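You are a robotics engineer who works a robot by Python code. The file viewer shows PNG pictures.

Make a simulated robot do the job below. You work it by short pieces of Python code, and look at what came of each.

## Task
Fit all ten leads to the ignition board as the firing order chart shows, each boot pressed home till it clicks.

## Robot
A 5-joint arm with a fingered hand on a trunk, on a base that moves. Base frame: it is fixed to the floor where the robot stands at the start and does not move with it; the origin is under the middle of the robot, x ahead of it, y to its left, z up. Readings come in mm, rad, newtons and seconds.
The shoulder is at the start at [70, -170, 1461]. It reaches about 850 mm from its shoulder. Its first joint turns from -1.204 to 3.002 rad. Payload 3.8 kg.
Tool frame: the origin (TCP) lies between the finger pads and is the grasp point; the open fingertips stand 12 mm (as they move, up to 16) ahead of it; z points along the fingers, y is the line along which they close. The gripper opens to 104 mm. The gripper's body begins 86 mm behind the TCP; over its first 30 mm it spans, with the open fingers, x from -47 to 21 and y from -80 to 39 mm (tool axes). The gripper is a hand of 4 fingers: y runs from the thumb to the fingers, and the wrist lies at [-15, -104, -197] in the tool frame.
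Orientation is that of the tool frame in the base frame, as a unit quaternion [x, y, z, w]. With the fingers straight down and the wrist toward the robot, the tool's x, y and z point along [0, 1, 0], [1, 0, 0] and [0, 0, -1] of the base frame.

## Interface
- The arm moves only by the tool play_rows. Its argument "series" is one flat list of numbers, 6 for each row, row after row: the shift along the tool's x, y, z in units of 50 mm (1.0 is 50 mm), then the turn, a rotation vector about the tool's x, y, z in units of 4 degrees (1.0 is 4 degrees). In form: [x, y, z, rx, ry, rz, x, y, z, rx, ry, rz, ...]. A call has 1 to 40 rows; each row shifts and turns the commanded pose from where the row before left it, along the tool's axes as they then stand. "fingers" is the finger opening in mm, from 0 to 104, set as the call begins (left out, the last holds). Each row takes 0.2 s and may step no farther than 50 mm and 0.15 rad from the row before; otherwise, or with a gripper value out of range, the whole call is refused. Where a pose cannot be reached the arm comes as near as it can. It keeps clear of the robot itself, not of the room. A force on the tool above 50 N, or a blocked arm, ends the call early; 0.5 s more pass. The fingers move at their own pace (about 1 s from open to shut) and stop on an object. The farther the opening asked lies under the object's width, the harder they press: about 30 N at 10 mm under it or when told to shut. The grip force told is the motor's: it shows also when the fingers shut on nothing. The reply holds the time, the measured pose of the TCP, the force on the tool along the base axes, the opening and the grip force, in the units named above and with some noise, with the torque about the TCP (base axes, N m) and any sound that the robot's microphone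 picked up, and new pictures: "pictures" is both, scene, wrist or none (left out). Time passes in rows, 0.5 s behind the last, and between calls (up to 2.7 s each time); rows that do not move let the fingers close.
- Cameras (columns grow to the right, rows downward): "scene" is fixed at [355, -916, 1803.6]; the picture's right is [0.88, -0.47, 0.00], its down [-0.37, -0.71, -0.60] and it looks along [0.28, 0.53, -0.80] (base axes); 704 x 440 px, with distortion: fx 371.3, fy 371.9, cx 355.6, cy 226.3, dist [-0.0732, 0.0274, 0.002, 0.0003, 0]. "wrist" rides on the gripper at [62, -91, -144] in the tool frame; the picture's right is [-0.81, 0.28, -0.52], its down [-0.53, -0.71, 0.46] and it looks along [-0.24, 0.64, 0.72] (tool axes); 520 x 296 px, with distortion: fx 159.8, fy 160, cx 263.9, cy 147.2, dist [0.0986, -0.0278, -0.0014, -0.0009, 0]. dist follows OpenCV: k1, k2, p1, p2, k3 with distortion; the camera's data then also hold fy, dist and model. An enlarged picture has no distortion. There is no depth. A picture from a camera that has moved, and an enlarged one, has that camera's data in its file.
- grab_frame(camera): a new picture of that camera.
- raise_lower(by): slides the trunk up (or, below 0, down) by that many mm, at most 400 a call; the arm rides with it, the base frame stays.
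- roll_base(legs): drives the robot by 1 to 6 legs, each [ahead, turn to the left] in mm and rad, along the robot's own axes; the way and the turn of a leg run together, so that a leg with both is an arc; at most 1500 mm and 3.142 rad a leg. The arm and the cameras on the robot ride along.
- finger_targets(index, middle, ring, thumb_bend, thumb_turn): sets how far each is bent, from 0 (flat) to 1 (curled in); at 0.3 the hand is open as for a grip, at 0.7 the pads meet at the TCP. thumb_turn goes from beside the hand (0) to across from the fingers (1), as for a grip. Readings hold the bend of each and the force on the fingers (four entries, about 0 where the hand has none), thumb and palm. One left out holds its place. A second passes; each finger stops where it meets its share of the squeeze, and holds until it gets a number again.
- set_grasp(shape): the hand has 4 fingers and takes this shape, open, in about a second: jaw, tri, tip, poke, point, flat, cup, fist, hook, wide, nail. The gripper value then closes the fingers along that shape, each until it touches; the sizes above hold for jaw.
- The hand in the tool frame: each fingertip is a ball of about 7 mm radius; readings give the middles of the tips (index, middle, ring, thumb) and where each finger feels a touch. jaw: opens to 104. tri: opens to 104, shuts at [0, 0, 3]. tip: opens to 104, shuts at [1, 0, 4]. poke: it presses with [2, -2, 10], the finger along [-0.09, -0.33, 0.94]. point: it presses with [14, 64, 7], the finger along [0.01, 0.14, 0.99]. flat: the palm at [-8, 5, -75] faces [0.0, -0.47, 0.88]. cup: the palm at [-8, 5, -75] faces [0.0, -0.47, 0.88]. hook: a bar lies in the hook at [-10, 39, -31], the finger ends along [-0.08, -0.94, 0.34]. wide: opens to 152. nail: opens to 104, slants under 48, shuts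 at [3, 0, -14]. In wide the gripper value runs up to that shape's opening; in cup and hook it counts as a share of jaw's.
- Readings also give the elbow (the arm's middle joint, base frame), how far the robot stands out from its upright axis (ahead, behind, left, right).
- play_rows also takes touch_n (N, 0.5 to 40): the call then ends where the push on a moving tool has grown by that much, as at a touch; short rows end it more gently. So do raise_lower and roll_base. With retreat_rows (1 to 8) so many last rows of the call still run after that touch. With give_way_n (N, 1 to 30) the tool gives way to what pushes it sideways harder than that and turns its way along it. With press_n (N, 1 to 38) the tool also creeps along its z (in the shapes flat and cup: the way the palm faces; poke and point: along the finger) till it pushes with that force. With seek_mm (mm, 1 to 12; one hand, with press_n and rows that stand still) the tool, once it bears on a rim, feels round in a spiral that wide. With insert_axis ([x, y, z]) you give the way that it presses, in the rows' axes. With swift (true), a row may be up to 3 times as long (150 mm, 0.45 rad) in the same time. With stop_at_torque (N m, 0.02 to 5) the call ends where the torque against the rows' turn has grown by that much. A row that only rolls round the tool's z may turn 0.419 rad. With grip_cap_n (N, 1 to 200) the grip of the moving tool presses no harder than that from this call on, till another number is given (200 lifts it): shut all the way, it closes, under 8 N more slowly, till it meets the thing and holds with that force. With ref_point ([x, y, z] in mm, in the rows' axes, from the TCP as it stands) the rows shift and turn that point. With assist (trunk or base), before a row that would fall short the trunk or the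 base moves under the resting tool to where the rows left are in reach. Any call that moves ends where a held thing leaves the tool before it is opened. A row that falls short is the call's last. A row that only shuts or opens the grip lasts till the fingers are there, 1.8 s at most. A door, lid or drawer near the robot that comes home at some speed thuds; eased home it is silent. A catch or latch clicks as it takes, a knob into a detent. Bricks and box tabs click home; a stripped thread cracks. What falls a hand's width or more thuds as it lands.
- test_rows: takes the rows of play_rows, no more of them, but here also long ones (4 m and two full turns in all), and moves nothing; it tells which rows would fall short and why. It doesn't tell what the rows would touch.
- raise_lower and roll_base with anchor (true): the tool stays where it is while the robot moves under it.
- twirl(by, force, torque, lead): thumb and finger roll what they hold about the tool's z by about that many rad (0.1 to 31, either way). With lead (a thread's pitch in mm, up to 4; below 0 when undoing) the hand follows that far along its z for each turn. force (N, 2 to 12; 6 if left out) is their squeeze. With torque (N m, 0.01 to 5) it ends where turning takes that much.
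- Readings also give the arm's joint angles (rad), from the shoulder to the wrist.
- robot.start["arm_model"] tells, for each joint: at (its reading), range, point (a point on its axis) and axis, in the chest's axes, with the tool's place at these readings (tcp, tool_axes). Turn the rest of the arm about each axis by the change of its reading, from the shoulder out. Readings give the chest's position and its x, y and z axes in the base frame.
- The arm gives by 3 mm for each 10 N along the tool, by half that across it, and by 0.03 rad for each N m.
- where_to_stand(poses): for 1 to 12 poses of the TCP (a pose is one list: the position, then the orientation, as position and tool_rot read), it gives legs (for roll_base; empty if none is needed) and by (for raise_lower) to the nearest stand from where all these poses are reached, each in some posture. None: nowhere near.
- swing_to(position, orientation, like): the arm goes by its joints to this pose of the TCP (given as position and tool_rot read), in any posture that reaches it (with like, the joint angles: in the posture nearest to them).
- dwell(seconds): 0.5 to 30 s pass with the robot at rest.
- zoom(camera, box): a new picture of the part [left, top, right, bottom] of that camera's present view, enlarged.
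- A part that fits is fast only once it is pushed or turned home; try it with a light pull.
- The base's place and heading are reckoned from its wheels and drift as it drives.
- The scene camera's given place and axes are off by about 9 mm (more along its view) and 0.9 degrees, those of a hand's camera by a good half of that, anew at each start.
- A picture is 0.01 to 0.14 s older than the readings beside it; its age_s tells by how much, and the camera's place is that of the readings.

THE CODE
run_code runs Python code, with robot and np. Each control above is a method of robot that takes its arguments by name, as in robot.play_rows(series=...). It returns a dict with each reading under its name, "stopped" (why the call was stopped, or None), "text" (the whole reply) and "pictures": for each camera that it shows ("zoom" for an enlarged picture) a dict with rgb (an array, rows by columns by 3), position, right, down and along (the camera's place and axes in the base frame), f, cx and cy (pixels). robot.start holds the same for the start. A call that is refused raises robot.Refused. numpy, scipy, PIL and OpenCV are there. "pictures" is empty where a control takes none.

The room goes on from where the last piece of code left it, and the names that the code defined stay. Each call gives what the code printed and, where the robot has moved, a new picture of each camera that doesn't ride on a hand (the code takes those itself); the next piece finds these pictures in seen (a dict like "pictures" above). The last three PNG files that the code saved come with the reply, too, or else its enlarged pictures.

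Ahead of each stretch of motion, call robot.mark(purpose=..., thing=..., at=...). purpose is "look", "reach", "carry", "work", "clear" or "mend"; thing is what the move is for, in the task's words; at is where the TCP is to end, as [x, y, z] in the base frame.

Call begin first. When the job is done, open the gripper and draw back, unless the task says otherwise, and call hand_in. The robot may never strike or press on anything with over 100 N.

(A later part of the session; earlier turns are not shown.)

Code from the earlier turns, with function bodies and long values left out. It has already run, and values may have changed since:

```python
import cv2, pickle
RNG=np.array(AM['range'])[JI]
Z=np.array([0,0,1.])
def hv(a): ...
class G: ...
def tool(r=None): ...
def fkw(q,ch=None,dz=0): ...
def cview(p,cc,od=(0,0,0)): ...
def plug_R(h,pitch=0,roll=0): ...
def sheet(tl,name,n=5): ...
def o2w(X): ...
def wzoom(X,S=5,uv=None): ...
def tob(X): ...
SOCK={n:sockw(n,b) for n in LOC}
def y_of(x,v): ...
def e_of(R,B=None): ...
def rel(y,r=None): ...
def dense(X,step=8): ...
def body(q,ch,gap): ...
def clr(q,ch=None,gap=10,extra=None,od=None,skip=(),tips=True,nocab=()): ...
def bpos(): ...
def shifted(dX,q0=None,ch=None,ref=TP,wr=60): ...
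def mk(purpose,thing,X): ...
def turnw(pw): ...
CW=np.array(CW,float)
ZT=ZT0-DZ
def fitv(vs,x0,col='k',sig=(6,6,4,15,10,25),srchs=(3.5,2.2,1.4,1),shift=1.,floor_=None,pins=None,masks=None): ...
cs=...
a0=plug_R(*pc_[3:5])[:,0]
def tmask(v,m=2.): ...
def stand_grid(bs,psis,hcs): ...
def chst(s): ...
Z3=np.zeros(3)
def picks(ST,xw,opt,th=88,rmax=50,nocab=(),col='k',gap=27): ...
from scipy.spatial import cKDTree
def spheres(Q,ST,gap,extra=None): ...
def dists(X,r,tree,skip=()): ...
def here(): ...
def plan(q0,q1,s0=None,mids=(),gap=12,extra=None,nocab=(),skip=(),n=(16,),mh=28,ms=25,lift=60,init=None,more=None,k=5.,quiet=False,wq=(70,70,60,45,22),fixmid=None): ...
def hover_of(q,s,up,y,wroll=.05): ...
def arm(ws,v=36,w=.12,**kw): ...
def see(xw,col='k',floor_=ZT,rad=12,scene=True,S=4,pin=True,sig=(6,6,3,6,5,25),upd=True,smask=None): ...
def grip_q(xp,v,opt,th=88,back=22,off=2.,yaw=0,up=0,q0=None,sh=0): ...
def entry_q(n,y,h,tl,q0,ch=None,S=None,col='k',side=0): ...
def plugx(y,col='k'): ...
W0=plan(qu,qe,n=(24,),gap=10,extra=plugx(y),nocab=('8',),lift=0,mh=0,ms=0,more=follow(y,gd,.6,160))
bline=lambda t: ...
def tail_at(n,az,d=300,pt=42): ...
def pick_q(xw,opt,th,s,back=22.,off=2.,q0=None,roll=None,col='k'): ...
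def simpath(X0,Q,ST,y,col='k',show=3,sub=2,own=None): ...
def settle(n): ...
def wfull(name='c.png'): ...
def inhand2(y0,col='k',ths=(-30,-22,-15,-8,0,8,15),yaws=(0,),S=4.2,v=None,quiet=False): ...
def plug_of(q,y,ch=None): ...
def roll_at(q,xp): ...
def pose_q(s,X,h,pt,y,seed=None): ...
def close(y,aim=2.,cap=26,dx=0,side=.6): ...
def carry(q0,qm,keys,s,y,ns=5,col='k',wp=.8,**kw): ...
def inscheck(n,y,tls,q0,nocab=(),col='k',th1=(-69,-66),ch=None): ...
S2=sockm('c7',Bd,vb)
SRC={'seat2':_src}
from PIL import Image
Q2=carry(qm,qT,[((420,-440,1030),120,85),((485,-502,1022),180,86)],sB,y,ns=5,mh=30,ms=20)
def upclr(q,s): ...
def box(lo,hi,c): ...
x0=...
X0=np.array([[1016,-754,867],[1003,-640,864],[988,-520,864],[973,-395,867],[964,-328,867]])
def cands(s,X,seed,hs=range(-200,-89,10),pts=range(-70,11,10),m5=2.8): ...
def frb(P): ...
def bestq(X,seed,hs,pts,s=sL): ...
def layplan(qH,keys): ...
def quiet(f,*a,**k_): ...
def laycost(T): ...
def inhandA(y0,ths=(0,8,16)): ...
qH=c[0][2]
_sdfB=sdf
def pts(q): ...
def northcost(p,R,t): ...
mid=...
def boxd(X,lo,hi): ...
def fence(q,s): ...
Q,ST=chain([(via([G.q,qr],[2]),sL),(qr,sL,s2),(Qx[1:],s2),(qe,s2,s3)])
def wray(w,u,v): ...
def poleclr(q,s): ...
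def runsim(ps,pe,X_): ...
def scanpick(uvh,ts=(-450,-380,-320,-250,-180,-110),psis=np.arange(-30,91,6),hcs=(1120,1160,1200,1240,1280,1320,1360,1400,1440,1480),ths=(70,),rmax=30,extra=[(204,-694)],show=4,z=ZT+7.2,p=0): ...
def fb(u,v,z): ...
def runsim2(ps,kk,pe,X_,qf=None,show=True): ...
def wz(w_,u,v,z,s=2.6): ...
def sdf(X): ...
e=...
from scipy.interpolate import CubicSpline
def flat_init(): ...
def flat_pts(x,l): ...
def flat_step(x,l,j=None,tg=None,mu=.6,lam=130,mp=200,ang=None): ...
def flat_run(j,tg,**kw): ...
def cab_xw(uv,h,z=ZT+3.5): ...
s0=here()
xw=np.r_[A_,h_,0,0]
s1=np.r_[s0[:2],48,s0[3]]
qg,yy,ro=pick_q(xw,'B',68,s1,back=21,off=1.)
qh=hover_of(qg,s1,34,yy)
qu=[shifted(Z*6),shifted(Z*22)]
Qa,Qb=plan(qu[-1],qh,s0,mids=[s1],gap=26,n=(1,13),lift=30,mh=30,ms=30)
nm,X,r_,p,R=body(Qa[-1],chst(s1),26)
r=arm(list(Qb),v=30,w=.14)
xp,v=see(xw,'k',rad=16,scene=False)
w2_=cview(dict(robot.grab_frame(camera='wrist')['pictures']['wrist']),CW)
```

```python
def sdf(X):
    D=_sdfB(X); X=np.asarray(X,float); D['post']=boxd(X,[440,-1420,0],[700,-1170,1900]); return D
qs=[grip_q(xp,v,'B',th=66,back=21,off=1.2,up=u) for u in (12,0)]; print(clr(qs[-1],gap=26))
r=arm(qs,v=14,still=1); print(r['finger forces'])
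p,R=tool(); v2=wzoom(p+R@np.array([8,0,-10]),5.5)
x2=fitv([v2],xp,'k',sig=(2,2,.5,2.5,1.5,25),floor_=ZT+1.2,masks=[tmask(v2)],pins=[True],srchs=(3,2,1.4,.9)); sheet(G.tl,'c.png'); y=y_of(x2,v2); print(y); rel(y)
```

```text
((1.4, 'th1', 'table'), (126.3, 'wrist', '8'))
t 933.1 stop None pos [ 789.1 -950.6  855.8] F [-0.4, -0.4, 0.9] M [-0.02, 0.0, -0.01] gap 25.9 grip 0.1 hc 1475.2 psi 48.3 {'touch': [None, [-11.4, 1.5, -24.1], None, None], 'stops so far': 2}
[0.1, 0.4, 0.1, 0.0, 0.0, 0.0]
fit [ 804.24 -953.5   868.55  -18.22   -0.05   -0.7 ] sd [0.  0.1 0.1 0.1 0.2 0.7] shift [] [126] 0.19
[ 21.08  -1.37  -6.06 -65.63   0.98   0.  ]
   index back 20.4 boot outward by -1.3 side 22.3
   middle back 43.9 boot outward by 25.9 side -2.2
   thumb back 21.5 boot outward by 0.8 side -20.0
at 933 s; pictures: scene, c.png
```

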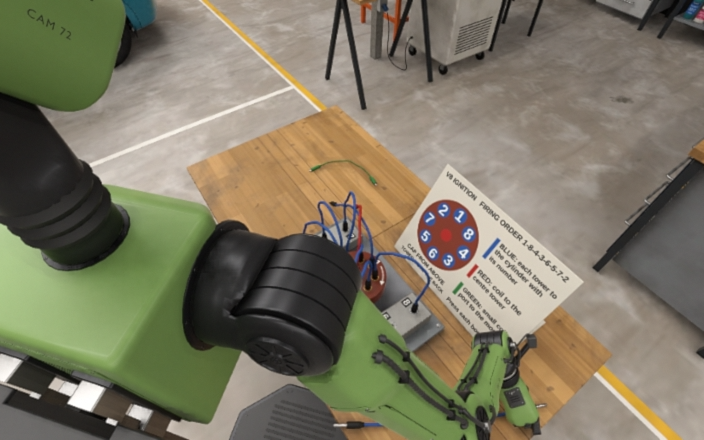

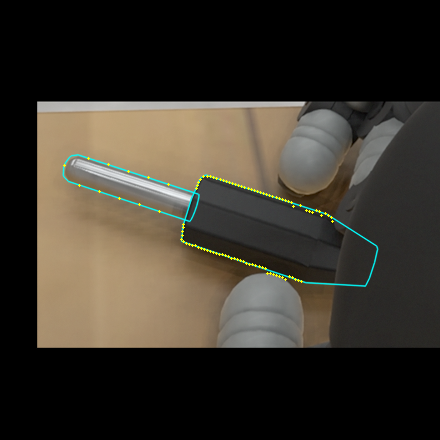

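```python
r=close(y,aim=-.1); y=inhand2(y,ths=(-12,-6,0,6,12)); rel(y)
```

```text
t 935.0 stop None pos [ 789.4 -948.5  856.2] F [0.4, 0.3, -1.0] M [-0.05, -0.02, 0.0] gap 10.2 grip 25.8 hc 1475.2 psi 48.3 {'mean force': [-0.17, -0.16, 0.46], 'touch': [[3.2, 6.7, -10.3], None, None, [3.5, -9.2, -11.1]], 'stops so far': 2}
   [20.2, 0.0, 0.0, 0.0, 19.8, 0.0] [[2.9, 11.0, -14.0], [-9.3, -3.1, -51.5], [-25.0, -7.2, -59.2], [2.8, -13.5, -14.8]] [0.74, 0.95, 0.97, 0.5, 1.0]
in hand [ 20.8  -1.1  -3.8 -67.8  -0.4  -9.1] ([80], 0.13)
   index back 20.5 boot outward by 2.7 side 11.9
   middle back 45.8 boot outward by 32.8 side -2.4
   thumb back 20.7 boot outward by 3.4 side -12.6
at 935 s; pictures: scene, a.png
```

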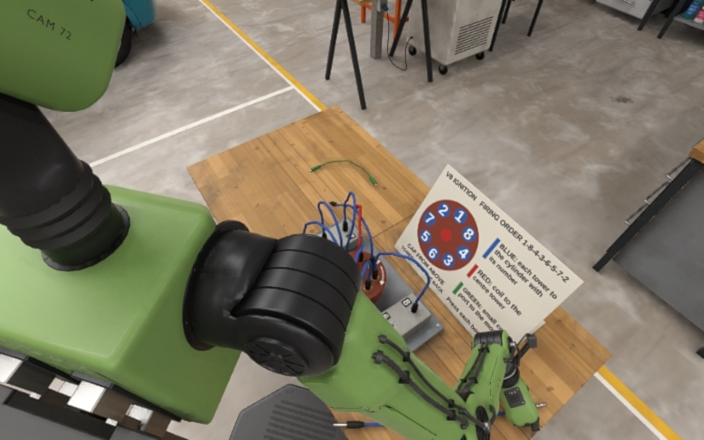

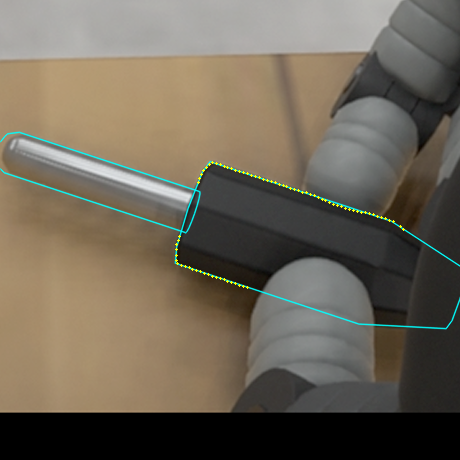

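```python
ST=stand_grid([bline(-310)],np.arange(20,71,5),(1360,1420,1476))
ST2=stand_grid([bpos()],np.arange(25,76,5),(1240,1300,1360,1420,1476))
def tailmap(ST,n,azs,ds,dhs,pt=50,th=75,rmax=45):
    for az in azs:
        row=[]
        for d in ds:
            for dh in dhs:
                xt=tail_at(n,az,d,pt); xt[3]+=dh; xt[2]=ZT+3+27*np.sin(np.radians(pt))
                if tob(xt[:3])[0]<-175 or tob(xt[:3])[1]<-515: row.append(' off '); continue
                c=[(a['roll'],s) for s,L_ in zip(ST,picks(ST,xt,'B',th,rmax)) for a in L_ if a['hard'][0]>4 and a['soft'][0]>10]
                row.append('%2d/%2d'%(len(c),min([abs(r) for r,s in c] or [99])))
            row.append('|')
        print(az,' '.join(row))
print('t=-310'); tailmap(ST,'c6',(215,230,245,260,275,290,305),(200,250,300),(-40,-20,0,20))
print('here'); tailmap(ST2,'c6',(215,230,245,260,275,290,305),(200,250,300),(-40,-20,0,20))
```

```text
t=-310
215  5/21  0/99  0/99  0/99 |  off   off   off   off  |  off   off   off   off  |
230 11/ 7  6/26  1/40  0/99 |  5/19  3/35  0/99  0/99 |  off   off   off   off  |
245  8/ 9  3/37  0/99  0/99 |  6/ 6  2/39  0/99  0/99 |  5/ 1  2/41  0/99  0/99 |
260  3/27  1/41  0/99  0/99 |  5/ 9  2/43  0/99  0/99 |  7/15  2/26  0/99  0/99 |
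275  4/19  1/42  0/99  0/99 |  8/23  4/36  0/99  0/99 |  7/20  2/43  0/99  0/99 |
290  5/32  1/45  0/99  0/99 |  4/38  0/99  0/99  0/99 |  6/35  0/99  0/99  0/99 |
305  2/43  0/99  0/99  0/99 |  3/40  0/99  0/99  0/99 |  4/39  0/99  0/99  0/99 |
here
215  1/40  0/99  0/99  0/99 |  off   off   off   off  |  off   off   off   off  |
230  8/10  9/27  3/36  0/99 |  4/19  4/34  0/99  0/99 |  off   off   off   off  |
245 10/21  4/36  0/99  0/99 |  7/23  3/37  0/99  0/99 |  2/31  1/44  0/99  0/99 |
260  6/25  1/40  0/99  0/99 |  4/27  1/41  0/99  0/99 |  2/37  0/99  0/99  0/99 |
275  4/ 7  1/43  0/99  0/99 |  2/33  0/99  0/99  0/99 |  1/37  0/99  0/99  0/99 |
290  3/ 2  0/99  0/99  0/99 |  4/22  0/99  0/99  0/99 |  3/28  0/99  0/99  0/99 |
305  2/ 9  1/38  0/99  0/99 |  4/26  1/28  0/99  0/99 |  6/28  1/31  0/99  0/99 |
at 935 s; pictures: none, as the robot has not moved
```

```python
for th in (65,82):
    print(th,'t=-310'); tailmap(ST,'c6',(222,235,250,265,280,300),(200,240,280),(-20,0,20),th=th,rmax=100)
    print(th,'here'); tailmap(ST2,'c6',(222,235,250,265,280,300),(200,240,280),(-20,0,20),th=th,rmax=100)
```

```text
65 t=-310
222  4/32  1/38  0/99 |  7/34  2/45  1/54 |  off   off   off  |
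235 11/41 11/49 10/59 |  7/42  7/52  6/61 |  4/44  4/53  4/63 |
250 12/42 10/58  3/67 |  9/45  8/54  3/70 |  6/48  5/56  3/66 |
265 10/53  6/61  2/71 |  8/49  4/58  3/69 |  6/54  4/63  2/68 |
280  8/57  4/60  2/73 |  5/56  4/61  5/65 |  7/52  8/56  3/73 |
300  7/54  4/66  0/99 |  8/58  3/72  1/77 |  8/59  5/66  0/99 |
65 here
222 10/24  3/36  0/99 |  7/30  6/38  2/52 |  off   off   off  |
235 10/32 10/43 12/53 |  7/38  7/48  6/59 |  4/40  4/50  2/65 |
250 13/41 13/51  8/61 | 10/43  9/52  4/68 |  5/50  4/59  3/70 |
265 14/50  9/59  3/69 | 10/53  8/61  2/72 |  7/55  5/64  1/75 |
280 13/54  6/63  1/73 |  8/57  3/66  0/99 |  6/54  4/63  1/76 |
300  8/51  5/65  0/99 |  5/61  2/65  1/76 |  4/61  2/67  1/76 |
82 t=-310
222  5/15  1/32  0/99 |  5/19  2/35  2/50 |  off   off   off  |
235  9/24  9/40  6/54 |  6/28  6/43  3/57 |  3/31  3/46  2/60 |
250 10/29  7/44  3/58 |  7/33  6/47  2/57 |  6/15  4/51  3/61 |
265 10/31  7/46  5/52 | 12/25  9/40  5/56 | 13/30 10/45  2/64 |
280 10/36  8/51  0/99 | 11/41  7/57  4/63 | 14/35  7/51  0/99 |
300 10/48  3/60  0/99 |  9/48  2/60  0/99 | 11/46  3/65  0/99 |
82 here
222  6/18  2/29  0/99 |  5/23  2/38  2/52 |  off   off   off  |
235 10/26 10/41  4/55 |  6/29  5/44  2/59 |  2/37  2/52  1/67 |
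250 11/29  9/44  2/58 |  7/38  5/52  2/62 |  4/41  4/55  0/99 |
265 12/40  6/54  1/63 |  9/43  4/57  1/67 |  6/46  4/54  1/65 |
280  8/29  4/54  1/65 |  6/43  3/58  1/66 |  7/42  4/53  3/62 |
300  7/30  5/34  0/99 | 10/25  5/61  0/99 | 11/25  4/60  0/99 |
at 935 s; pictures: none, as the robot has not moved
```

```python
s0=here(); s6=np.r_[s0[:3],1240.]; TL=-2.; inscheck('c6',y,(0,3,6),[-.99,1.86,1.85,1.12,-.75],ch=chst(s6),th1=(-69,-66))
qH,e=entry_q('c6',y,24,3,[-.99,1.86,1.85,1.12,-.75],ch=chst(s6),S=SOCK['c6']); print(qH.round(2),e,plug_of(qH,y,chst(s0)).round())
x0=plug_of(G.q,y,chst(s0)); a0=plug_R(*x0[3:5])[:,0]; print(x0.round()); rear=x0[:3]-40*a0
W0=fb(-146,-290,ZT+4); mid=fb(20,-392,ZT+3.5); cs=CubicSpline([0,60,180,365],[rear,fb(112,-447,ZT+3.5),mid,W0]); X0=np.vstack([cs(np.linspace(0,365,23)),W0+hv(157)*12+[0,0,3],W0+hv(157)*40+[0,0,3],W0+hv(157)*67+[0,0,3]])
print(np.linalg.norm(np.diff(X0[:23],axis=0),axis=1).sum())
ql=shifted(Z*14)
Q=carry(ql,qH,[([790,-930,980],-20,15),([720,-860,1130],-25,50),([640,-740,1200],0,75)],s0,y,ns=6)
for q in Q[::2]: print(q.round(2),plug_of(q,y,chst(s0))[:5].round(),clr(q,chst(s0),10,od=Z3))
```

```text
Traceback (most recent call last):
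  File "code635", line 1, in <module>
    s0=here(); s6=np.r_[s0[:3],1240.]; TL=-2.; inscheck('c6',y,(0,3,6),[-.99,1.86,1.85,1.12,-.75],ch=chst(s6),th1=(-69,-66))
                                               ~~~~~~~~^^^^^^^^^^^^^^^^^^^^^^^^^^^^^^^^^^^^^^^^^^^^^^^^^^^^^^^^^^^^^^^^^^^^^
  File "code430", line 4, in inscheck
    for h in (22,7.5,-4.5): q,e=entry_q(n,y,h,tl,q0,col=col,ch=ch); o.append((h,round(e),clr(q,ch,nocab=nocab)[0]))
                                ~~~~~~~^^^^^^^^^^^^^^^^^^^^^^^^^^^
  File "code244", line 14, in entry_q
    bl,a=ballof(y,col); q,_,e,er=solve_ins((w2o(SOCK[n]) if S is None else S)+[0,0,h],bl,a,tl,np.array(q0,float),ch,side=side); assert er<.05; return q,e
                                                                                                                                       ^^^^^^
AssertionError
at 935 s; pictures: none, as the robot has not moved
```

```python
print(SRC['seat2'])
for ps,hc in ((48,1240),(48,1220),(48,1260),(46,1220),(44,1200),(46,1240)):
    s_=np.r_[s0[:2],ps,hc]
    for tl in (-6,-3,0,3):
        o=[]
        for h in (24,7.5,-4.5,-27):
            try: q,e=entry_q('c6',y,h,tl if h>-10 else 0,[-.99,1.86,1.85,1.12,-.75],ch=chst(s_),S=SOCK['c6']); o.append((round(e),round(q[0],2),clr(q,chst(s_),od=Z3,skip=('boot c6',))[0][0]))
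            except AssertionError: o.append(None)
        print(ps,hc,tl,o)
```

```text
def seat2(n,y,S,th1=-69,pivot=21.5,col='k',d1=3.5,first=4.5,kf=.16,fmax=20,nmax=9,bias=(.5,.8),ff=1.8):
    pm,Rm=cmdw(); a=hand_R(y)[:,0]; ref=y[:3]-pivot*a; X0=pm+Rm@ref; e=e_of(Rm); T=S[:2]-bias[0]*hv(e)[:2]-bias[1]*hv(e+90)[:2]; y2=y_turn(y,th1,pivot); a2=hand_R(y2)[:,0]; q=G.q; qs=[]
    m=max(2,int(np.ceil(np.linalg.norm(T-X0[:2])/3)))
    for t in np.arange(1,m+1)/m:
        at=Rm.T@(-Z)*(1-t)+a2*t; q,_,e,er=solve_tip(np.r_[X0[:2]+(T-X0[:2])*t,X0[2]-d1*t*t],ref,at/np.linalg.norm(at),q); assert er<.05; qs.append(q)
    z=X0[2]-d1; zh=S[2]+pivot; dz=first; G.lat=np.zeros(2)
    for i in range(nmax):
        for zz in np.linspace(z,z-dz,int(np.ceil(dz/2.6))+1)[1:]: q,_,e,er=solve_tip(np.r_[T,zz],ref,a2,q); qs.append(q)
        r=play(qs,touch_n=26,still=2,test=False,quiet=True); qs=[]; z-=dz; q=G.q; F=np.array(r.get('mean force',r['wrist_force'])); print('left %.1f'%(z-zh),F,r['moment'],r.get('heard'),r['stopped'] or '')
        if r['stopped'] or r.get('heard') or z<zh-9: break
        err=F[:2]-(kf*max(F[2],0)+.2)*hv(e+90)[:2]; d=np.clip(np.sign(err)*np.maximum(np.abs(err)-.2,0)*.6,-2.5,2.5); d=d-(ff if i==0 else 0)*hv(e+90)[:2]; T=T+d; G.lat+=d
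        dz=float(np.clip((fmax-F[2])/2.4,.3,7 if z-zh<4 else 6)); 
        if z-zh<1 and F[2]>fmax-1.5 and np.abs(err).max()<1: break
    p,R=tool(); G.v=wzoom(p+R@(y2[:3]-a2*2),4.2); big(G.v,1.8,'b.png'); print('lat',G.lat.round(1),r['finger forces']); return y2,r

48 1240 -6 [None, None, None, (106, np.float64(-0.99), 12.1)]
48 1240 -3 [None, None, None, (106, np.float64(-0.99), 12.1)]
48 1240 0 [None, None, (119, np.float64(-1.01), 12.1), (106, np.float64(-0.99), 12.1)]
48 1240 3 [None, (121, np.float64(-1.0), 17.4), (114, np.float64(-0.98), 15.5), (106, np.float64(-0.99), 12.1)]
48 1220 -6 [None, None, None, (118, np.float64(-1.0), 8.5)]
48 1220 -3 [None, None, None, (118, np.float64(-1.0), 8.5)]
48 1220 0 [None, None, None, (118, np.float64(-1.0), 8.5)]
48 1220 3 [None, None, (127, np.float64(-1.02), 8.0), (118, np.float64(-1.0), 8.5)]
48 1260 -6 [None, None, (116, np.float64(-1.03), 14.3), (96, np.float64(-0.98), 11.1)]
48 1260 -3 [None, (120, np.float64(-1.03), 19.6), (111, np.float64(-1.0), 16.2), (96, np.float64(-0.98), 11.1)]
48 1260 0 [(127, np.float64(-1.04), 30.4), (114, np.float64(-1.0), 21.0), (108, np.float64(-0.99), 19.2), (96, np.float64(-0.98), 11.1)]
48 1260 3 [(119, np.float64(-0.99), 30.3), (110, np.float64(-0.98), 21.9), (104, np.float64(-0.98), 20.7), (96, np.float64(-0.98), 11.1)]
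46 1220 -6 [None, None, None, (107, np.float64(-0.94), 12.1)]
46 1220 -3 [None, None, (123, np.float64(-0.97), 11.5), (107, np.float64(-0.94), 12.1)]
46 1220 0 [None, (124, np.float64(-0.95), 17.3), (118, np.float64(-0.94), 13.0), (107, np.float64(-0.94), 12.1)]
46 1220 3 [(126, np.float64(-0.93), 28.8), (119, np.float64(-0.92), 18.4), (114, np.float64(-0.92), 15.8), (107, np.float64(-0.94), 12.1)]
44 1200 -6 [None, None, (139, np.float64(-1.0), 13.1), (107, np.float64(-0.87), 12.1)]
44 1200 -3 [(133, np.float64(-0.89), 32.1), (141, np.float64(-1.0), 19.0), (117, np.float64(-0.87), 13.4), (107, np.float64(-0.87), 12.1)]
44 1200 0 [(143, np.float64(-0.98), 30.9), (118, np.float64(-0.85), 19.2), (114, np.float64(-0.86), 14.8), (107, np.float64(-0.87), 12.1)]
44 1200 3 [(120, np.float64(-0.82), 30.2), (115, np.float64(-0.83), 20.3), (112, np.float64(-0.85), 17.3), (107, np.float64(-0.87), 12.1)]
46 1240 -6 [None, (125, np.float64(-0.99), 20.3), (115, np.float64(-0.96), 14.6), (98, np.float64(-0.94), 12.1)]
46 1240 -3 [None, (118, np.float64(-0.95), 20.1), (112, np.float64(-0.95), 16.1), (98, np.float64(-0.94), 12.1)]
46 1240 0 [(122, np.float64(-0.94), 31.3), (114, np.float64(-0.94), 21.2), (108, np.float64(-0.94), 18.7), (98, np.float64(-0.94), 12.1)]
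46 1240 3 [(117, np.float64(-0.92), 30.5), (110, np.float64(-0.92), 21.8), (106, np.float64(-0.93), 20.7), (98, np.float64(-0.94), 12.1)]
at 935 s; pictures: none, as the robot has not moved
```

```python
s6=np.r_[s0[:3],1264.]; inscheck('c6',y,(1,3),[-.99,1.86,1.85,1.12,-.75],ch=chst(s6),th1=(-69,-66))
qH,e=entry_q('c6',y,24,4,[-.99,1.86,1.85,1.12,-.75],ch=chst(s6),S=SOCK['c6']); print(qH.round(2),e,plug_of(qH,y,chst(s0)).round())
x0=plug_of(G.q,y,chst(s0)); a0=plug_R(*x0[3:5])[:,0]; print(x0.round()); rear=x0[:3]-40*a0
W0=fb(-146,-290,ZT+4); mid=fb(20,-392,ZT+3.5); cs=CubicSpline([0,60,180,365],[rear,fb(112,-447,ZT+3.5),mid,W0]); X0=np.vstack([cs(np.linspace(0,365,23)),W0+hv(157)*12+[0,0,3],W0+hv(157)*40+[0,0,3],W0+hv(157)*67+[0,0,3]])
print(np.linalg.norm(np.diff(X0[:23],axis=0),axis=1).sum())
ql=shifted(Z*14)
Q=carry(ql,qH,[([790,-930,980],-20,15),([720,-860,1110],-25,50),([640,-740,1180],0,75)],s0,y,ns=6)
for q in Q[::2]: print(q.round(2),plug_of(q,y,chst(s0))[:5].round(),clr(q,chst(s0),10,od=Z3))
```

```text
Traceback (most recent call last):
  File "code637", line 1, in <module>
    s6=np.r_[s0[:3],1264.]; inscheck('c6',y,(1,3),[-.99,1.86,1.85,1.12,-.75],ch=chst(s6),th1=(-69,-66))
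                            ~~~~~~~~^^^^^^^^^^^^^^^^^^^^^^^^^^^^^^^^^^^^^^^^^^^^^^^^^^^^^^^^^^^^^^^^^^^
  File "code430", line 4, in inscheck
    for h in (22,7.5,-4.5): q,e=entry_q(n,y,h,tl,q0,col=col,ch=ch); o.append((h,round(e),clr(q,ch,nocab=nocab)[0]))
                                ~~~~~~~^^^^^^^^^^^^^^^^^^^^^^^^^^^
  File "code244", line 14, in entry_q
    bl,a=ballof(y,col); q,_,e,er=solve_ins((w2o(SOCK[n]) if S is None else S)+[0,0,h],bl,a,tl,np.array(q0,float),ch,side=side); assert er<.05; return q,e
                                                                                                                                       ^^^^^^
AssertionError
at 935 s; pictures: none, as the robot has not moved
```

```python
qH,e=entry_q('c6',y,24,5,[-.99,1.86,1.85,1.12,-.75],ch=chst(s6),S=SOCK['c6']); print(qH.round(2),e,plug_of(qH,y,chst(s0)).round())
x0=plug_of(G.q,y,chst(s0)); a0=plug_R(*x0[3:5])[:,0]; print(x0.round()); rear=x0[:3]-40*a0
W0=fb(-146,-290,ZT+4); mid=fb(20,-392,ZT+3.5); cs=CubicSpline([0,60,180,365],[rear,fb(112,-447,ZT+3.5),mid,W0]); X0=np.vstack([cs(np.linspace(0,365,23)),W0+hv(157)*12+[0,0,3],W0+hv(157)*40+[0,0,3],W0+hv(157)*67+[0,0,3]])
print(np.linalg.norm(np.diff(X0[:23],axis=0),axis=1).sum())
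ql=shifted(Z*14)
Q=carry(ql,qH,[([790,-930,980],-20,15),([720,-860,1110],-25,50),([640,-740,1180],0,75)],s0,y,ns=6)
for q in Q[::2]: print(q.round(2),plug_of(q,y,chst(s0))[:5].round(),clr(q,chst(s0),10,od=Z3))
```

```text
[-0.98  1.91  1.8   1.29 -0.81] 113.85783623739765 [ 596. -638. 1182.  114.   85.   -9.]
[ 803. -945.  869.  -17.   -2.  -10.]
360.8112609995442
cost 57100 hard 36 th1 @1 soft 64 elbow @1 top 1201 len 572
[-0.18  0.64  1.12 -1.41  2.82] [ 803. -944.  883.  -17.   -3.] ((15.2, 'th1', 'table'), (121.5, 'wrist', '8'))
[-0.45  0.75  1.44 -1.35  2.88] [ 800. -942.  925.   -4.   -8.] ((55.7, 'idx1', 'table'), (142.2, 'wrist', '8'))
[-0.75  0.94  1.6  -1.02  2.88] [ 801. -933.  950.   19.   -7.] ((75.4, 'elbow', 'post'), (203.1, 'wrist', '8'))
[-0.99  1.2   1.47 -0.31  2.88] [ 808. -914.  962.   47.   -6.] ((67.6, 'elbow', 'post'), (259.7, 'cam', '8'))
[-1.03  1.4   1.16  0.62  1.7 ] [ 774. -889. 1013.  132.    3.] ((70.4, 'idx2', 'chart'), (260.2, 'idx2', '8'))
[-1.03  1.42  1.04  1.38 -0.2 ] [ 750. -887. 1061. -141.   61.] ((95.2, 'fore2', 'post'), (218.4, 'idx2', '8'))
[-1.03  1.37  1.04  1.63 -1.08] [ 731. -859. 1105.   26.   73.] ((84.7, 'fore2', 'post'), (216.8, 'idx1', '8'))
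[-1.03  1.39  1.11  1.73 -1.18] [ 705. -830. 1133.   53.   67.] ((92.8, 'elbow', 'post'), (203.2, 'idx1', '8'))
[-1.03  1.45  1.23  1.77 -1.07] [ 680. -796. 1154.   81.   69.] ((104.2, 'elbow', 'post'), (187.6, 'idx1', '8'))
[-1.03  1.55  1.36  1.74 -0.96] [ 657. -759. 1170.  105.   71.] ((122.5, 'elbow', 'post'), (158.4, 'th1', '8'))
[-1.03  1.66  1.51  1.64 -0.89] [ 636. -719. 1177.  122.   74.] ((145.8, 'cam', 'chart'), (127.4, 'th1', '8'))
[-1.02  1.78  1.65  1.49 -0.85] [ 615. -679. 1180.  130.   79.] ((155.0, 'cam', 'chart'), (102.0, 'th1', '8'))
[-0.98  1.91  1.8   1.29 -0.81] [ 596. -638. 1182.  114.   85.] ((170.3, 'cam', 'chart'), (88.7, 'th1', '8'))
at 935 s; pictures: none, as the robot has not moved
```

```python
def simcarry(Q,s_a,s_b,X0,y,n,show=3):
    Q2=np.vstack([G.q,Q,np.repeat(Q[-1:],7,0)]); S2=np.vstack([np.repeat(s_a[None],len(Q)+1,0),np.linspace(s_a,s_b,8)[1:]]); out=simpath(X0,Q2,S2,y,show=show); X=settle(n); t=X[-1]-X[-3]
    d=X[-1]-SOCK[n]; print('az %.0f d %.0f h %.0f'%(np.degrees(np.arctan2(d[1],d[0]))%360,np.linalg.norm(d[:2]),np.degrees(np.arctan2(t[1],t[0]))%360)); return out
G.lying=True; o_=simcarry(Q,s0,s6,X0,y,'c6',show=2)
```

```text
0.0 plug [ 803. -945.  869.  -17.   -2.] tail [ 367. -764.  868.] pitch -1 cab (165, '2') hand 18 ring2 chart 109
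 2.0 plug [ 801. -944.  905.  -11.   -6.] tail [ 370. -764.  868.] pitch -2 cab (164, '2') hand 20 ring2 chart 120
 4.0 plug [ 799. -938.  940.    6.   -8.] tail [ 385. -763.  868.] pitch -1 cab (159, '2') hand 21 ring2 chart 136
 6.0 plug [ 805. -924.  955.   33.   -6.] tail [ 413. -785.  867.] pitch -0 cab (166, '2') hand 23 ring1 chart 139
 8.0 plug [ 800. -898.  981.   79.   -4.] tail [ 463. -856.  867.] pitch 0 cab (222, '2') hand 25 ring2 chart 131
10.0 plug [ 755. -892. 1040. -175.   26.] tail [ 643. -986.  864.] pitch 5 cab (271, '8') hand 27 ring2 chart 89
12.0 plug [ 743. -873. 1084.  -49.   84.] tail [ 804. -919.  862.] pitch 68 cab (247, '8') hand 20 ring1 chart 93
14.0 plug [ 718. -845. 1120.   41.   67.] tail [ 628. -973.  862.] pitch 82 cab (238, '8') hand 4 ring4 chart 201
16.0 plug [ 692. -814. 1144.   67.   68.] tail [ 611. -993.  885.] pitch 84 cab (221, '8') hand -1 palm chart 234
18.0 plug [ 668. -778. 1163.   94.   70.] tail [ 681. -981.  911.] pitch 82 cab (199, '8') hand -5 palm chart 196
20.0 plug [ 646. -739. 1175.  114.   72.] tail [ 730. -923.  927.] pitch 82 cab (175, '8') hand -20 palm2 chart 132
22.0 plug [ 625. -699. 1179.  127.   76.] tail [ 746. -860.  938.] pitch 81 cab (152, '8') hand -22 palm2 chart 87
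24.0 plug [ 606. -658. 1181.  128.   82.] tail [ 729. -815.  950.] pitch 81 cab (136, '8') hand -25 palm2 chart 99
26.0 plug [ 596. -638. 1152.  114.   85.] tail [ 677. -819.  927.] pitch 81 cab (109, '4') hand -8 palm chart 132
28.0 plug [ 596. -638. 1092.  114.   85.] tail [ 677. -819.  866.] pitch 81 cab (79, '8') hand -8 palm chart 102
30.0 plug [ 596. -638. 1031.  114.   85.] tail [ 695. -862.  862.] pitch 74 cab (77, '8') hand 6 palm2 chart 91
32.0 plug [ 596. -638.  971.  114.   85.] tail [ 698. -867.  862.] pitch 78 cab (77, '8') hand 14 ring1 chart 91
tail [ 701. -874.  862.] rear [ 692. -854.  925.] top 1060.0 [('1', np.float64(164.0)), ('8', np.float64(71.0)), ('4', np.float64(71.0)), ('2', np.float64(120.0)), ('r', np.float64(156.0)), ('7', np.float64(202.0)), ('5', np.float64(191.0)), ('3', np.float64(125.0))]
az 294 d 261 h 294
at 935 s; pictures: none, as the robot has not moved
```

```python
for X,h,pt in [((780,-920,1050),0,0),((740,-900,1180),20,0),((740,-900,1180),60,0),((720,-900,1200),110,0),((700,-900,1200),160,10),((670,-900,1200),200,30),((670,-900,1200),230,45),((660,-880,1200),260,55),((660,-880,1200),290,60),((650,-830,1200),330,60),((650,-830,1200),370,50),((610,-700,1200),410,55),((610,-700,1200),380,55),((610,-700,1200),430,60),((700,-850,1200),260,55),((700,-850,1200),300,55),((700,-800,1200),340,55)]:
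    L_=pose_q(s0,X,h,pt,y,seed=qH); print(X,h,pt,[(q.round(2).tolist(),round(e_of(fkw(q,chst(s0))[1])),round(np.degrees(np.arcsin(-fkw(q,chst(s0))[1][2,2]))),clr(q,chst(s0),od=Z3)[0][0]) for q in L_[:3]])
print(RNG)
```

```text
(780, -920, 1050) 0 0 [([-0.64, 0.92, 0.66, 1.43, -2.26], 115, -20, 10.6)]
(740, -900, 1180) 20 0 []
(740, -900, 1180) 60 0 []
(720, -900, 1200) 110 0 []
(700, -900, 1200) 160 10 []
(670, -900, 1200) 200 30 []
(670, -900, 1200) 230 45 []
(660, -880, 1200) 260 55 []
(660, -880, 1200) 290 60 []
(650, -830, 1200) 330 60 []
(650, -830, 1200) 370 50 []
(610, -700, 1200) 410 55 []
(610, -700, 1200) 380 55 []
(610, -700, 1200) 430 60 []
(700, -850, 1200) 260 55 []
(700, -850, 1200) 300 55 []
(700, -800, 1200) 340 55 []
[[-1.15  2.97]
 [-0.4   2.57]
 [ 0.03  2.51]
 [-2.01  2.01]
 [-3.    3.  ]]
at 935 s; pictures: none, as the robot has not moved
```

```python
import matplotlib
matplotlib.use('Agg'); import matplotlib.pyplot as plt
def simview(out,Q2,S2,idx,name='a.png',sub=2):
    t=np.arange(0,len(Q2)-1+1e-9,1/sub); Qi=np.stack([np.interp(t,np.arange(len(Q2)),c) for c in Q2.T],1); Si=np.stack([np.interp(t,np.arange(len(Q2)),c) for c in S2.T],1); Xh,r,nm,p,B=spheres(Qi,Si,10)
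    fig,ax=plt.subplots(2,len(idx),figsize=(3*len(idx),6.4))
    for c,i in enumerate(idx):
        for rw,(a,b) in enumerate(((0,1),(0,2))):
            A=ax[rw,c]
            for X,r_ in zip(Xh[i],r): A.add_patch(plt.Circle((X[a],X[b]),r_,color='g',alpha=.15))
            for C in G.cab.values(): A.plot(C[:,a],C[:,b],c='.6',lw=.8)
            A.plot(out[i][:,a],out[i][:,b],'b'); A.plot(out[i][0,a],out[i][0,b],'ko'); A.set_aspect(1); A.set_xlim(350,950); A.set_ylim(*((-1150,-550) if rw==0 else (840,1440))); A.set_title(str(i/sub),fontsize=8); A.tick_params(labelsize=6)
    plt.tight_layout(); plt.savefig(name,dpi=80); plt.close()
Q2=np.vstack([G.q,Q,np.repeat(Q[-1:],7,0)]); S2=np.vstack([np.repeat(s0[None],len(Q)+1,0),np.linspace(s0,s6,8)[1:]])
simview(o_,Q2,S2,[18,20,22,24,26,28,32])
```

```text
Traceback (most recent call last):
  File "code641", line 1, in <module>
    import matplotlib
ModuleNotFoundError: No module named 'matplotlib'
at 935 s; pictures: none, as the robot has not moved
```

```python
def simview(out,Q2,S2,idx,name='a.png',sub=2,xr=(350,950),yr=(-1150,-550),zr=(840,1440),px=250):
    t=np.arange(0,len(Q2)-1+1e-9,1/sub); Qi=np.stack([np.interp(t,np.arange(len(Q2)),c) for c in Q2.T],1); Si=np.stack([np.interp(t,np.arange(len(Q2)),c) for c in S2.T],1); Xh,r,nm,p,B=spheres(Qi,Si,10); cols=[]; k_=px/(xr[1]-xr[0])
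    for i in idx:
        ims=[]
        for (a,b),ra,rb in (((0,1),xr,yr),((0,2),xr,zr),((1,2),yr,zr)):
            im=np.full((px,px,3),255,np.uint8); U=lambda X:np.c_[(np.atleast_2d(X)[:,a]-ra[0])*k_,(rb[1]-np.atleast_2d(X)[:,b])*k_].round().astype(np.int32)
            for X,r_,n_ in zip(Xh[i],r,nm): cv2.circle(im,tuple(int(c) for c in U(X)[0]),int(r_*k_),(255,150,0) if n_ in('cam','stalk') else (60,190,60),1)
            for C in G.cab.values(): cv2.polylines(im,[U(C)],False,(170,170,170),1)
            cv2.polylines(im,[U(out[i])],False,(0,0,255),2); cv2.circle(im,tuple(int(c) for c in U(out[i][0])[0]),3,(0,0,0),-1); cv2.putText(im,str(i/sub),(4,14),0,.45,(0,0,0)); cv2.rectangle(im,(0,0),(px-1,px-1),(0,0,0)); ims.append(im)
        cols.append(np.vstack(ims))
    Image.fromarray(np.hstack(cols)).save(name)
Q2=np.vstack([G.q,Q,np.repeat(Q[-1:],7,0)]); S2=np.vstack([np.repeat(s0[None],len(Q)+1,0),np.linspace(s0,s6,8)[1:]])
simview(o_,Q2,S2,[20,22,24,25,26,28,32])
```

```text
at 935 s; pictures: a.png
```

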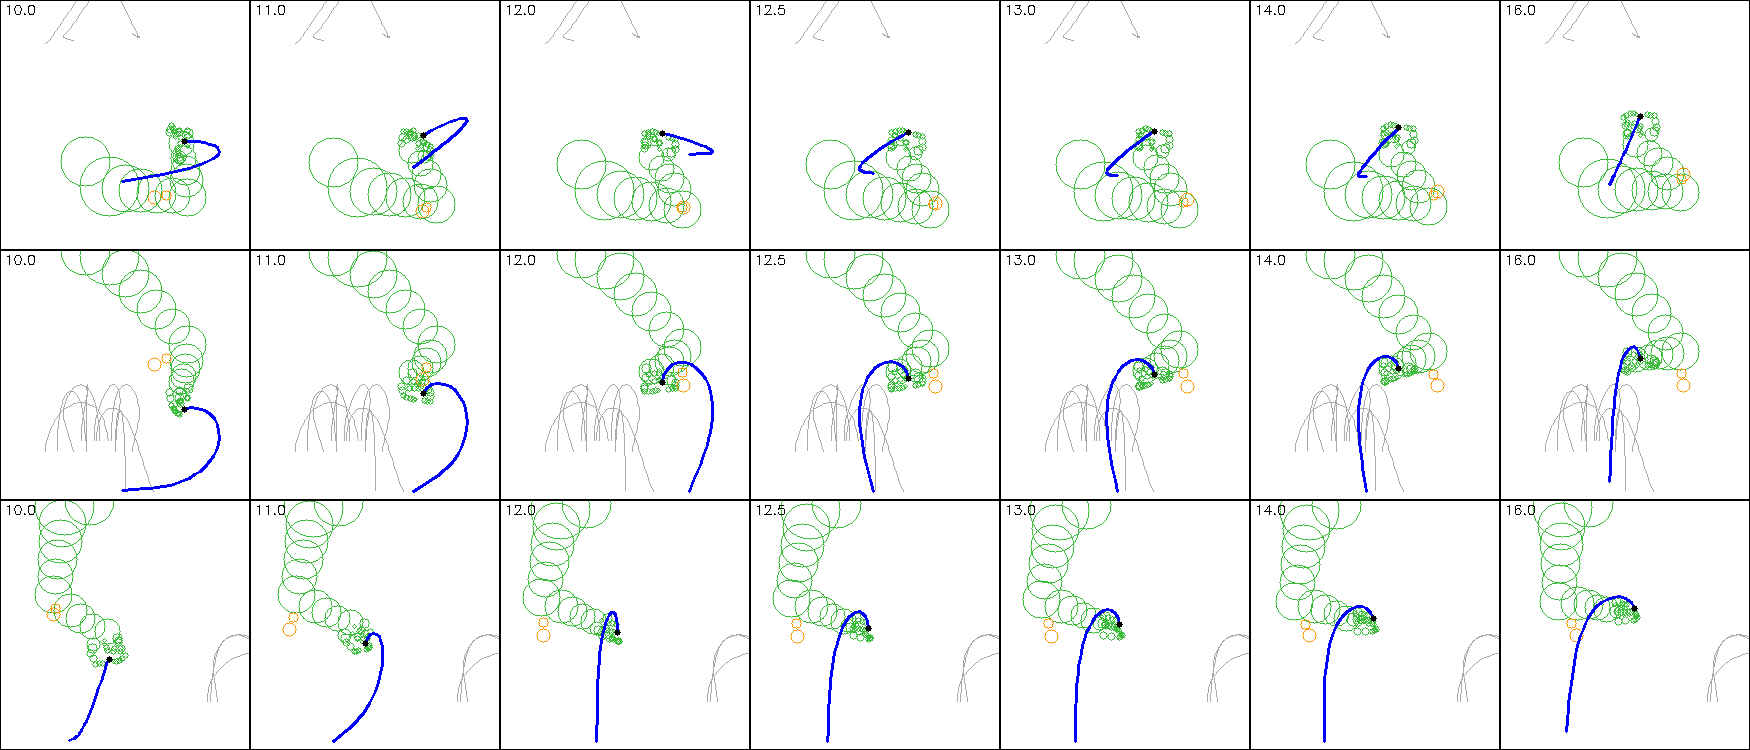

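```python
from scipy.optimize import least_squares
def keyq(X,hp,q4,s,q0,y):
    ch=chst(s)
    def f(x):
        q=np.r_[x,q4]; p,R=fkw(q,ch); return np.r_[p+R@y[:3]-X,1.0*(np.degrees(np.arcsin(-R[2,2]))-hp),2*(x-q0[:4])]
    r=least_squares(f,np.clip(q0[:4],[-1.02,-.2,.41,-1.87],[2,2.4,2.35,1.87]),bounds=([-1.03,-.25,.4,-1.88],[2.8,2.44,2.38,1.88])); return np.r_[r.x,q4]
def showq(q,s,y): p,R=fkw(q,chst(s)); return q.round(2).tolist(),plug_of(q,y,chst(s))[:5].round().tolist(),'e %.0f hp %.0f'%(e_of(R),np.degrees(np.arcsin(-R[2,2]))),clr(q,chst(s),od=Z3)[0]
for X in ((720,-890,990),(720,-890,940),(660,-900,960),(660,-850,960),(760,-920,960),(700,-930,1020)):
    for hp in (45,60):
        print(X,hp,showq(keyq(np.array(X),hp,-.7,s0,np.array([-1,1.3,1.1,1.,0]),y),s0,y))
```

```text
(720, -890, 990) 45 ([-1.03, 1.2, 1.2, 1.04, -0.7], [721.0, -890.0, 989.0, -89.0, 73.0], 'e 56 hp 35', (65.3, 'elbow', 'post'))
(720, -890, 990) 60 ([-1.03, 1.2, 1.2, 1.03, -0.7], [721.0, -890.0, 988.0, -89.0, 73.0], 'e 55 hp 35', (65.3, 'elbow', 'post'))
(720, -890, 940) 45 ([-1.03, 1.14, 1.42, 0.5, -0.7], [720.0, -890.0, 940.0, -90.0, 60.0], 'e 45 hp 39', (58.2, 'elbow', 'post'))
(720, -890, 940) 60 ([-1.03, 1.14, 1.42, 0.49, -0.7], [720.0, -890.0, 939.0, -90.0, 59.0], 'e 45 hp 39', (58.1, 'elbow', 'post'))
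(660, -900, 960) 45 ([-1.03, 1.02, 1.22, 1.03, -0.7], [661.0, -900.0, 959.0, -117.0, 77.0], 'e 46 hp 35', (48.2, 'elbow', 'post'))
(660, -900, 960) 60 ([-1.03, 1.02, 1.23, 1.01, -0.7], [661.0, -900.0, 957.0, -115.0, 76.0], 'e 46 hp 35', (48.2, 'elbow', 'post'))
(660, -850, 960) 45 ([-1.03, 1.05, 1.4, 0.84, -0.7], [661.0, -850.0, 958.0, -110.0, 76.0], 'e 47 hp 35', (50.3, 'elbow', 'post'))
(660, -850, 960) 60 ([-1.03, 1.05, 1.41, 0.81, -0.7], [662.0, -850.0, 956.0, -109.0, 75.0], 'e 47 hp 35', (50.3, 'elbow', 'post'))
(760, -920, 960) 45 ([-1.03, 1.22, 1.26, 0.67, -0.7], [760.0, -920.0, 960.0, -84.0, 58.0], 'e 49 hp 38', (67.3, 'elbow', 'post'))
(760, -920, 960) 60 ([-1.03, 1.22, 1.26, 0.67, -0.7], [760.0, -920.0, 959.0, -84.0, 58.0], 'e 49 hp 38', (67.2, 'elbow', 'post'))
(700, -930, 1020) 45 ([-1.03, 1.16, 1.0, 1.39, -0.7], [701.0, -930.0, 1019.0, -108.0, 80.0], 'e 56 hp 31', (16.6, 'wrist', 'post'))
(700, -930, 1020) 60 ([-1.03, 1.16, 1.0, 1.38, -0.7], [702.0, -931.0, 1017.0, -106.0, 80.0], 'e 56 hp 31', (17.2, 'wrist', 'post'))
at 935 s; pictures: none, as the robot has not moved
```

```python
def densq(keys,step=.22):
    K=np.array(keys); s_=np.r_[0,np.cumsum(np.abs(np.diff(K,axis=0)*[2,2,1.6,1,.8]).max(1))]; n=int(s_[-1]/step)+1
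    from scipy.interpolate import PchipInterpolator as PI
    return PI(s_,K)(np.linspace(0,s_[-1],n+1))
def score(out,Q2,S2,y,sub=2,verbose=True):
    t=np.arange(0,len(Q2)-1+1e-9,1/sub); Qi=np.stack([np.interp(t,np.arange(len(Q2)),c) for c in Q2.T],1); Si=np.stack([np.interp(t,np.arange(len(Q2)),c) for c in S2.T],1); Xh,r,nm,p,B=spheres(Qi,Si,10,plugx(y)); L=[]
    for i,X in enumerate(out):
        D=np.linalg.norm(dense(X[2:],6)[:,None]-Xh[i],axis=-1)-r-3.5; j=np.unravel_index(D.argmin(),D.shape)[1]; b=X[7]-X[0]
        L.append((D.min(),nm[j],sdf(X)['chart'].min(),min(np.linalg.norm(X[:,None]-C,axis=-1).min() for C in G.cab.values()),np.degrees(np.arctan2(b[1],b[0]))%360,0 if i==0 else np.linalg.norm(X-out[i-1],axis=1).max()))
    i=int(np.argmin([l[0] for l in L])); h,s=dists(Xh,r,cKDTree(np.vstack(list(G.cab.values()))))
    print('  hand %.0f %s @%.1f chart %.0f cab %.0f jump %.0f @%.1f | arm hard %.0f soft %.0f | min u %.0f v %.0f'%(L[i][0],L[i][1],t[i],min(l[2] for l in L),min(l[3] for l in L),max(l[5] for l in L),t[int(np.argmax([l[5] for l in L]))],h[6:].min(),s.min(),min(tob(X[-1:])[0,0] for X in out[12:]),min(tob(X[-1:])[0,1] for X in out)))
    if verbose: print('  bulge',[int(l[4]) for l in L[::2]])
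    return L
def trial(keys,n='c6',X_=None):
    Qk=densq([G.q]+keys); tail_=densq([keys[-1],qH],.12)[1:]; Q2=np.vstack([Qk,np.repeat(Qk[-1:],6,0),tail_]); S2=np.vstack([np.repeat(s0[None],len(Qk),0),np.linspace(s0,s6,7)[1:],np.repeat(s6[None],len(tail_),0)])
    out=quiet(simpath,X0 if X_ is None else X_,Q2,S2,y); score(out,Q2,S2,y); X=quiet(settle,n); d=X[-1]-SOCK[n]; t=X[-1]-X[-3]
    print('  az %.0f d %.0f h %.0f'%(np.degrees(np.arctan2(d[1],d[0]))%360,np.linalg.norm(d[:2]),np.degrees(np.arctan2(t[1],t[0]))%360),X[-1].round()); return out,Q2,S2
def kq(X,q3,q4,s=None,q0=(-.9,1.1,1.4)):
    ch=chst(s0 if s is None else s)
    def f(x): p,R=fkw(np.r_[x,q3,q4],ch); return np.r_[p+R@y[:3]-X,1*(x-q0)]
    return np.r_[least_squares(f,q0,bounds=([-1.03,-.25,.4],[2.8,2.44,2.38])).x,q3,q4]
RES={}
for nm_,(xr_,yr_,zr_,q3r) in dict(a=(730,-890,970,.7),b=(730,-890,1020,1.0),c=(690,-880,990,.85)).items():
    keys=[shifted(Z*14),kq((795,-935,950),-.9,2.75),kq((xr_+40,yr_-25,zr_),0.,2.1),kq((xr_+15,yr_-5,zr_),q3r*.7,.9),kq((xr_,yr_,zr_),q3r,-.4),kq((xr_-15,yr_+25,zr_+20),q3r+.2,-1.5),kq((650,-780,1110),1.35,-1.75),kq((615,-690,1200),1.45,-1.5)]
    print(nm_); [print('     ',showq(q,s0,y)) for q in keys[1:]] if nm_=='a' else None
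    RES[nm_]=trial(keys)
```

```text
a
      ([-0.84, 1.02, 1.61, -0.9, 2.75], [795.0, -935.0, 950.0, 32.0, -1.0], 'e 32 hp 67', (66.2, 'elbow', 'post'))
      ([-1.03, 1.27, 1.36, 0.0, 2.1], [777.0, -911.0, 956.0, 95.0, 9.0], 'e 99 hp 74', (73.6, 'elbow', 'post'))
      ([-1.02, 1.32, 1.29, 0.49, 0.9], [745.0, -895.0, 970.0, 165.0, 26.0], 'e -17 hp 86', (81.3, 'ring3', 'chart'))
      ([-1.03, 1.24, 1.33, 0.7, -0.4], [733.0, -887.0, 962.0, -118.0, 62.0], 'e 40 hp 47', (69.4, 'elbow', 'post'))
      ([-1.03, 1.11, 1.3, 0.9, -1.5], [716.0, -864.0, 988.0, -14.0, 47.0], 'e 86 hp 12', (55.5, 'elbow', 'post'))
      ([-1.03, 1.18, 1.43, 1.35, -1.75], [652.0, -772.0, 1099.0, 35.0, 37.0], 'e 118 hp -16', (62.4, 'elbow', 'post'))
      ([-0.92, 1.32, 1.68, 1.45, -1.5], [614.0, -680.0, 1191.0, 65.0, 38.0], 'e 128 hp -25', (87.2, 'elbow', 'post'))
  hand -4 ring4 @23.0 chart 73 cab 75 jump 288 @15.0 | arm hard 21 soft 19 | min u -165 v -585
  bulge [159, 160, 162, 166, 171, 177, 182, 188, 197, 209, 224, 238, 253, 269, 287, 326, 335, 340, 344, 348, 353, 354, 357, 203, 207, 219, 232, 237, 247, 245, 245, 244, 243, 239, 226, 262, 266, 267, 268, 268, 267, 266, 265, 263, 260]
  az 253 d 311 h 253 [ 505. -933.  862.]
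b
  hand -2 ring4 @23.0 chart 73 cab 75 jump 315 @23.0 | arm hard 21 soft 19 | min u -166 v -579
  bulge [159, 160, 162, 166, 171, 176, 181, 187, 197, 210, 226, 241, 257, 275, 294, 328, 335, 344, 348, 351, 356, 354, 346, 205, 204, 215, 232, 237, 247, 245, 245, 244, 243, 240, 226, 263, 266, 268, 268, 268, 267, 266, 264, 262, 260]
  az 253 d 311 h 253 [ 504. -933.  862.]
c
  hand -9 palm @22.5 chart 92 cab 75 jump 280 @22.5 | arm hard 21 soft 19 | min u -163 v -576
  bulge [159, 160, 162, 166, 171, 177, 183, 188, 197, 209, 223, 237, 253, 271, 289, 306, 319, 330, 337, 340, 338, 337, 321, 211, 212, 229, 236, 246, 245, 245, 244, 244, 241, 227, 264, 266, 268, 268, 268, 267, 266, 264, 262, 260]
  az 253 d 312 h 253 [ 502. -933.  862.]
at 935 s; pictures: none, as the robot has not moved
```

```python
for nm_,(xr_,yr_,zr_,q3r,zu) in dict(d=(760,-880,1000,.8,1060),e=(760,-840,1000,.8,1020),f=(720,-840,1020,1.0,1080)).items():
    keys=[shifted(Z*14),kq((800,-925,950),-.8,2.88),kq((810,-890,zu-50),.5,2.88),kq((800,-860,zu),1.3,2.6),kq((xr_+20,yr_,zu),1.25,1.2),kq((xr_,yr_,zr_),q3r,-.2),kq((xr_-20,yr_+5,zr_-10),q3r,-1.1),kq((xr_-50,yr_+25,zr_+20),q3r+.15,-1.7),kq((650,-780,1110),1.35,-1.75),kq((615,-690,1200),1.45,-1.5)]
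    print(nm_); [print('     ',showq(q,s0,y)) for q in keys[1:-2]] if nm_=='d' else None
    RES[nm_]=trial(keys)
simview(*RES['d'],[20,30,36,42,46,50,56])
```

```text
d
      ([-0.85, 1.02, 1.59, -0.8, 2.88], [800.0, -925.0, 950.0, 29.0, -6.0], 'e 31 hp 61', (65.9, 'elbow', 'post'))
      ([-0.94, 1.23, 1.14, 0.5, 2.88], [810.0, -890.0, 1010.0, 59.0, -20.0], 'e 72 hp 35', (74.0, 'elbow', 'post'))
      ([-0.39, 0.87, 0.55, 1.3, 2.6], [800.0, -860.0, 1060.0, 63.0, -61.0], 'e 81 hp 2', (59.7, 'wrist', 'post'))
      ([-0.66, 1.15, 0.8, 1.25, 1.2], [780.0, -880.0, 1060.0, 149.0, 4.0], 'e 137 hp 58', (68.3, 'fore1', 'post'))
      ([-1.03, 1.37, 1.27, 0.8, -0.2], [764.0, -877.0, 992.0, -127.0, 58.0], 'e 41 hp 53', (89.0, 'elbow', 'post'))
      ([-1.03, 1.21, 1.31, 0.8, -1.1], [744.0, -871.0, 980.0, -41.0, 58.0], 'e 71 hp 25', (65.9, 'elbow', 'post'))
      ([-1.03, 1.13, 1.3, 0.95, -1.7], [715.0, -849.0, 1006.0, -3.0, 39.0], 'e 99 hp 5', (57.0, 'elbow', 'post'))
  hand -4 palm @36.0 chart 0 cab 75 jump 105 @44.5 | arm hard 21 soft 19 | min u -165 v -489
  bulge [159, 159, 161, 165, 170, 176, 183, 187, 191, 195, 199, 203, 205, 206, 205, 203, 205, 209, 212, 212, 235, 266, 292, 309, 322, 336, 355, 21, 60, 106, 131, 149, 166, 181, 200, 232, 250, 251, 246, 245, 244, 242, 236, 225, 234, 263, 266, 268, 268, 268, 267, 265, 264, 262]
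  az 255 d 309 h 255 [ 514. -934.  862.]
e
  hand -1 palm @36.5 chart 0 cab 75 jump 82 @45.0 | arm hard 21 soft 19 | min u -166 v -503
  bulge [159, 159, 161, 165, 170, 177, 186, 195, 200, 201, 200, 198, 195, 193, 190, 189, 191, 193, 195, 205, 223, 248, 270, 285, 299, 316, 337, 0, 20, 49, 98, 139, 169, 189, 213, 234, 243, 252, 246, 245, 244, 241, 234, 224, 232, 259, 265, 267, 268, 268, 267, 266, 265, 263]
  az 256 d 308 h 256 [ 520. -934.  862.]
f
  hand -6 palm @36.5 chart 10 cab 75 jump 92 @30.5 | arm hard 21 soft 19 | min u -167 v -438
  bulge [159, 159, 161, 165, 170, 175, 181, 185, 190, 196, 202, 207, 211, 214, 213, 211, 212, 216, 219, 221, 230, 265, 295, 317, 330, 341, 351, 3, 17, 38, 82, 146, 170, 185, 197, 221, 242, 255, 247, 245, 243, 239, 232, 223, 229, 238, 255, 264, 267, 268, 268, 268, 267, 266]
  az 258 d 304 h 258 [ 535. -933.  862.]
at 935 s; pictures: a.png
```

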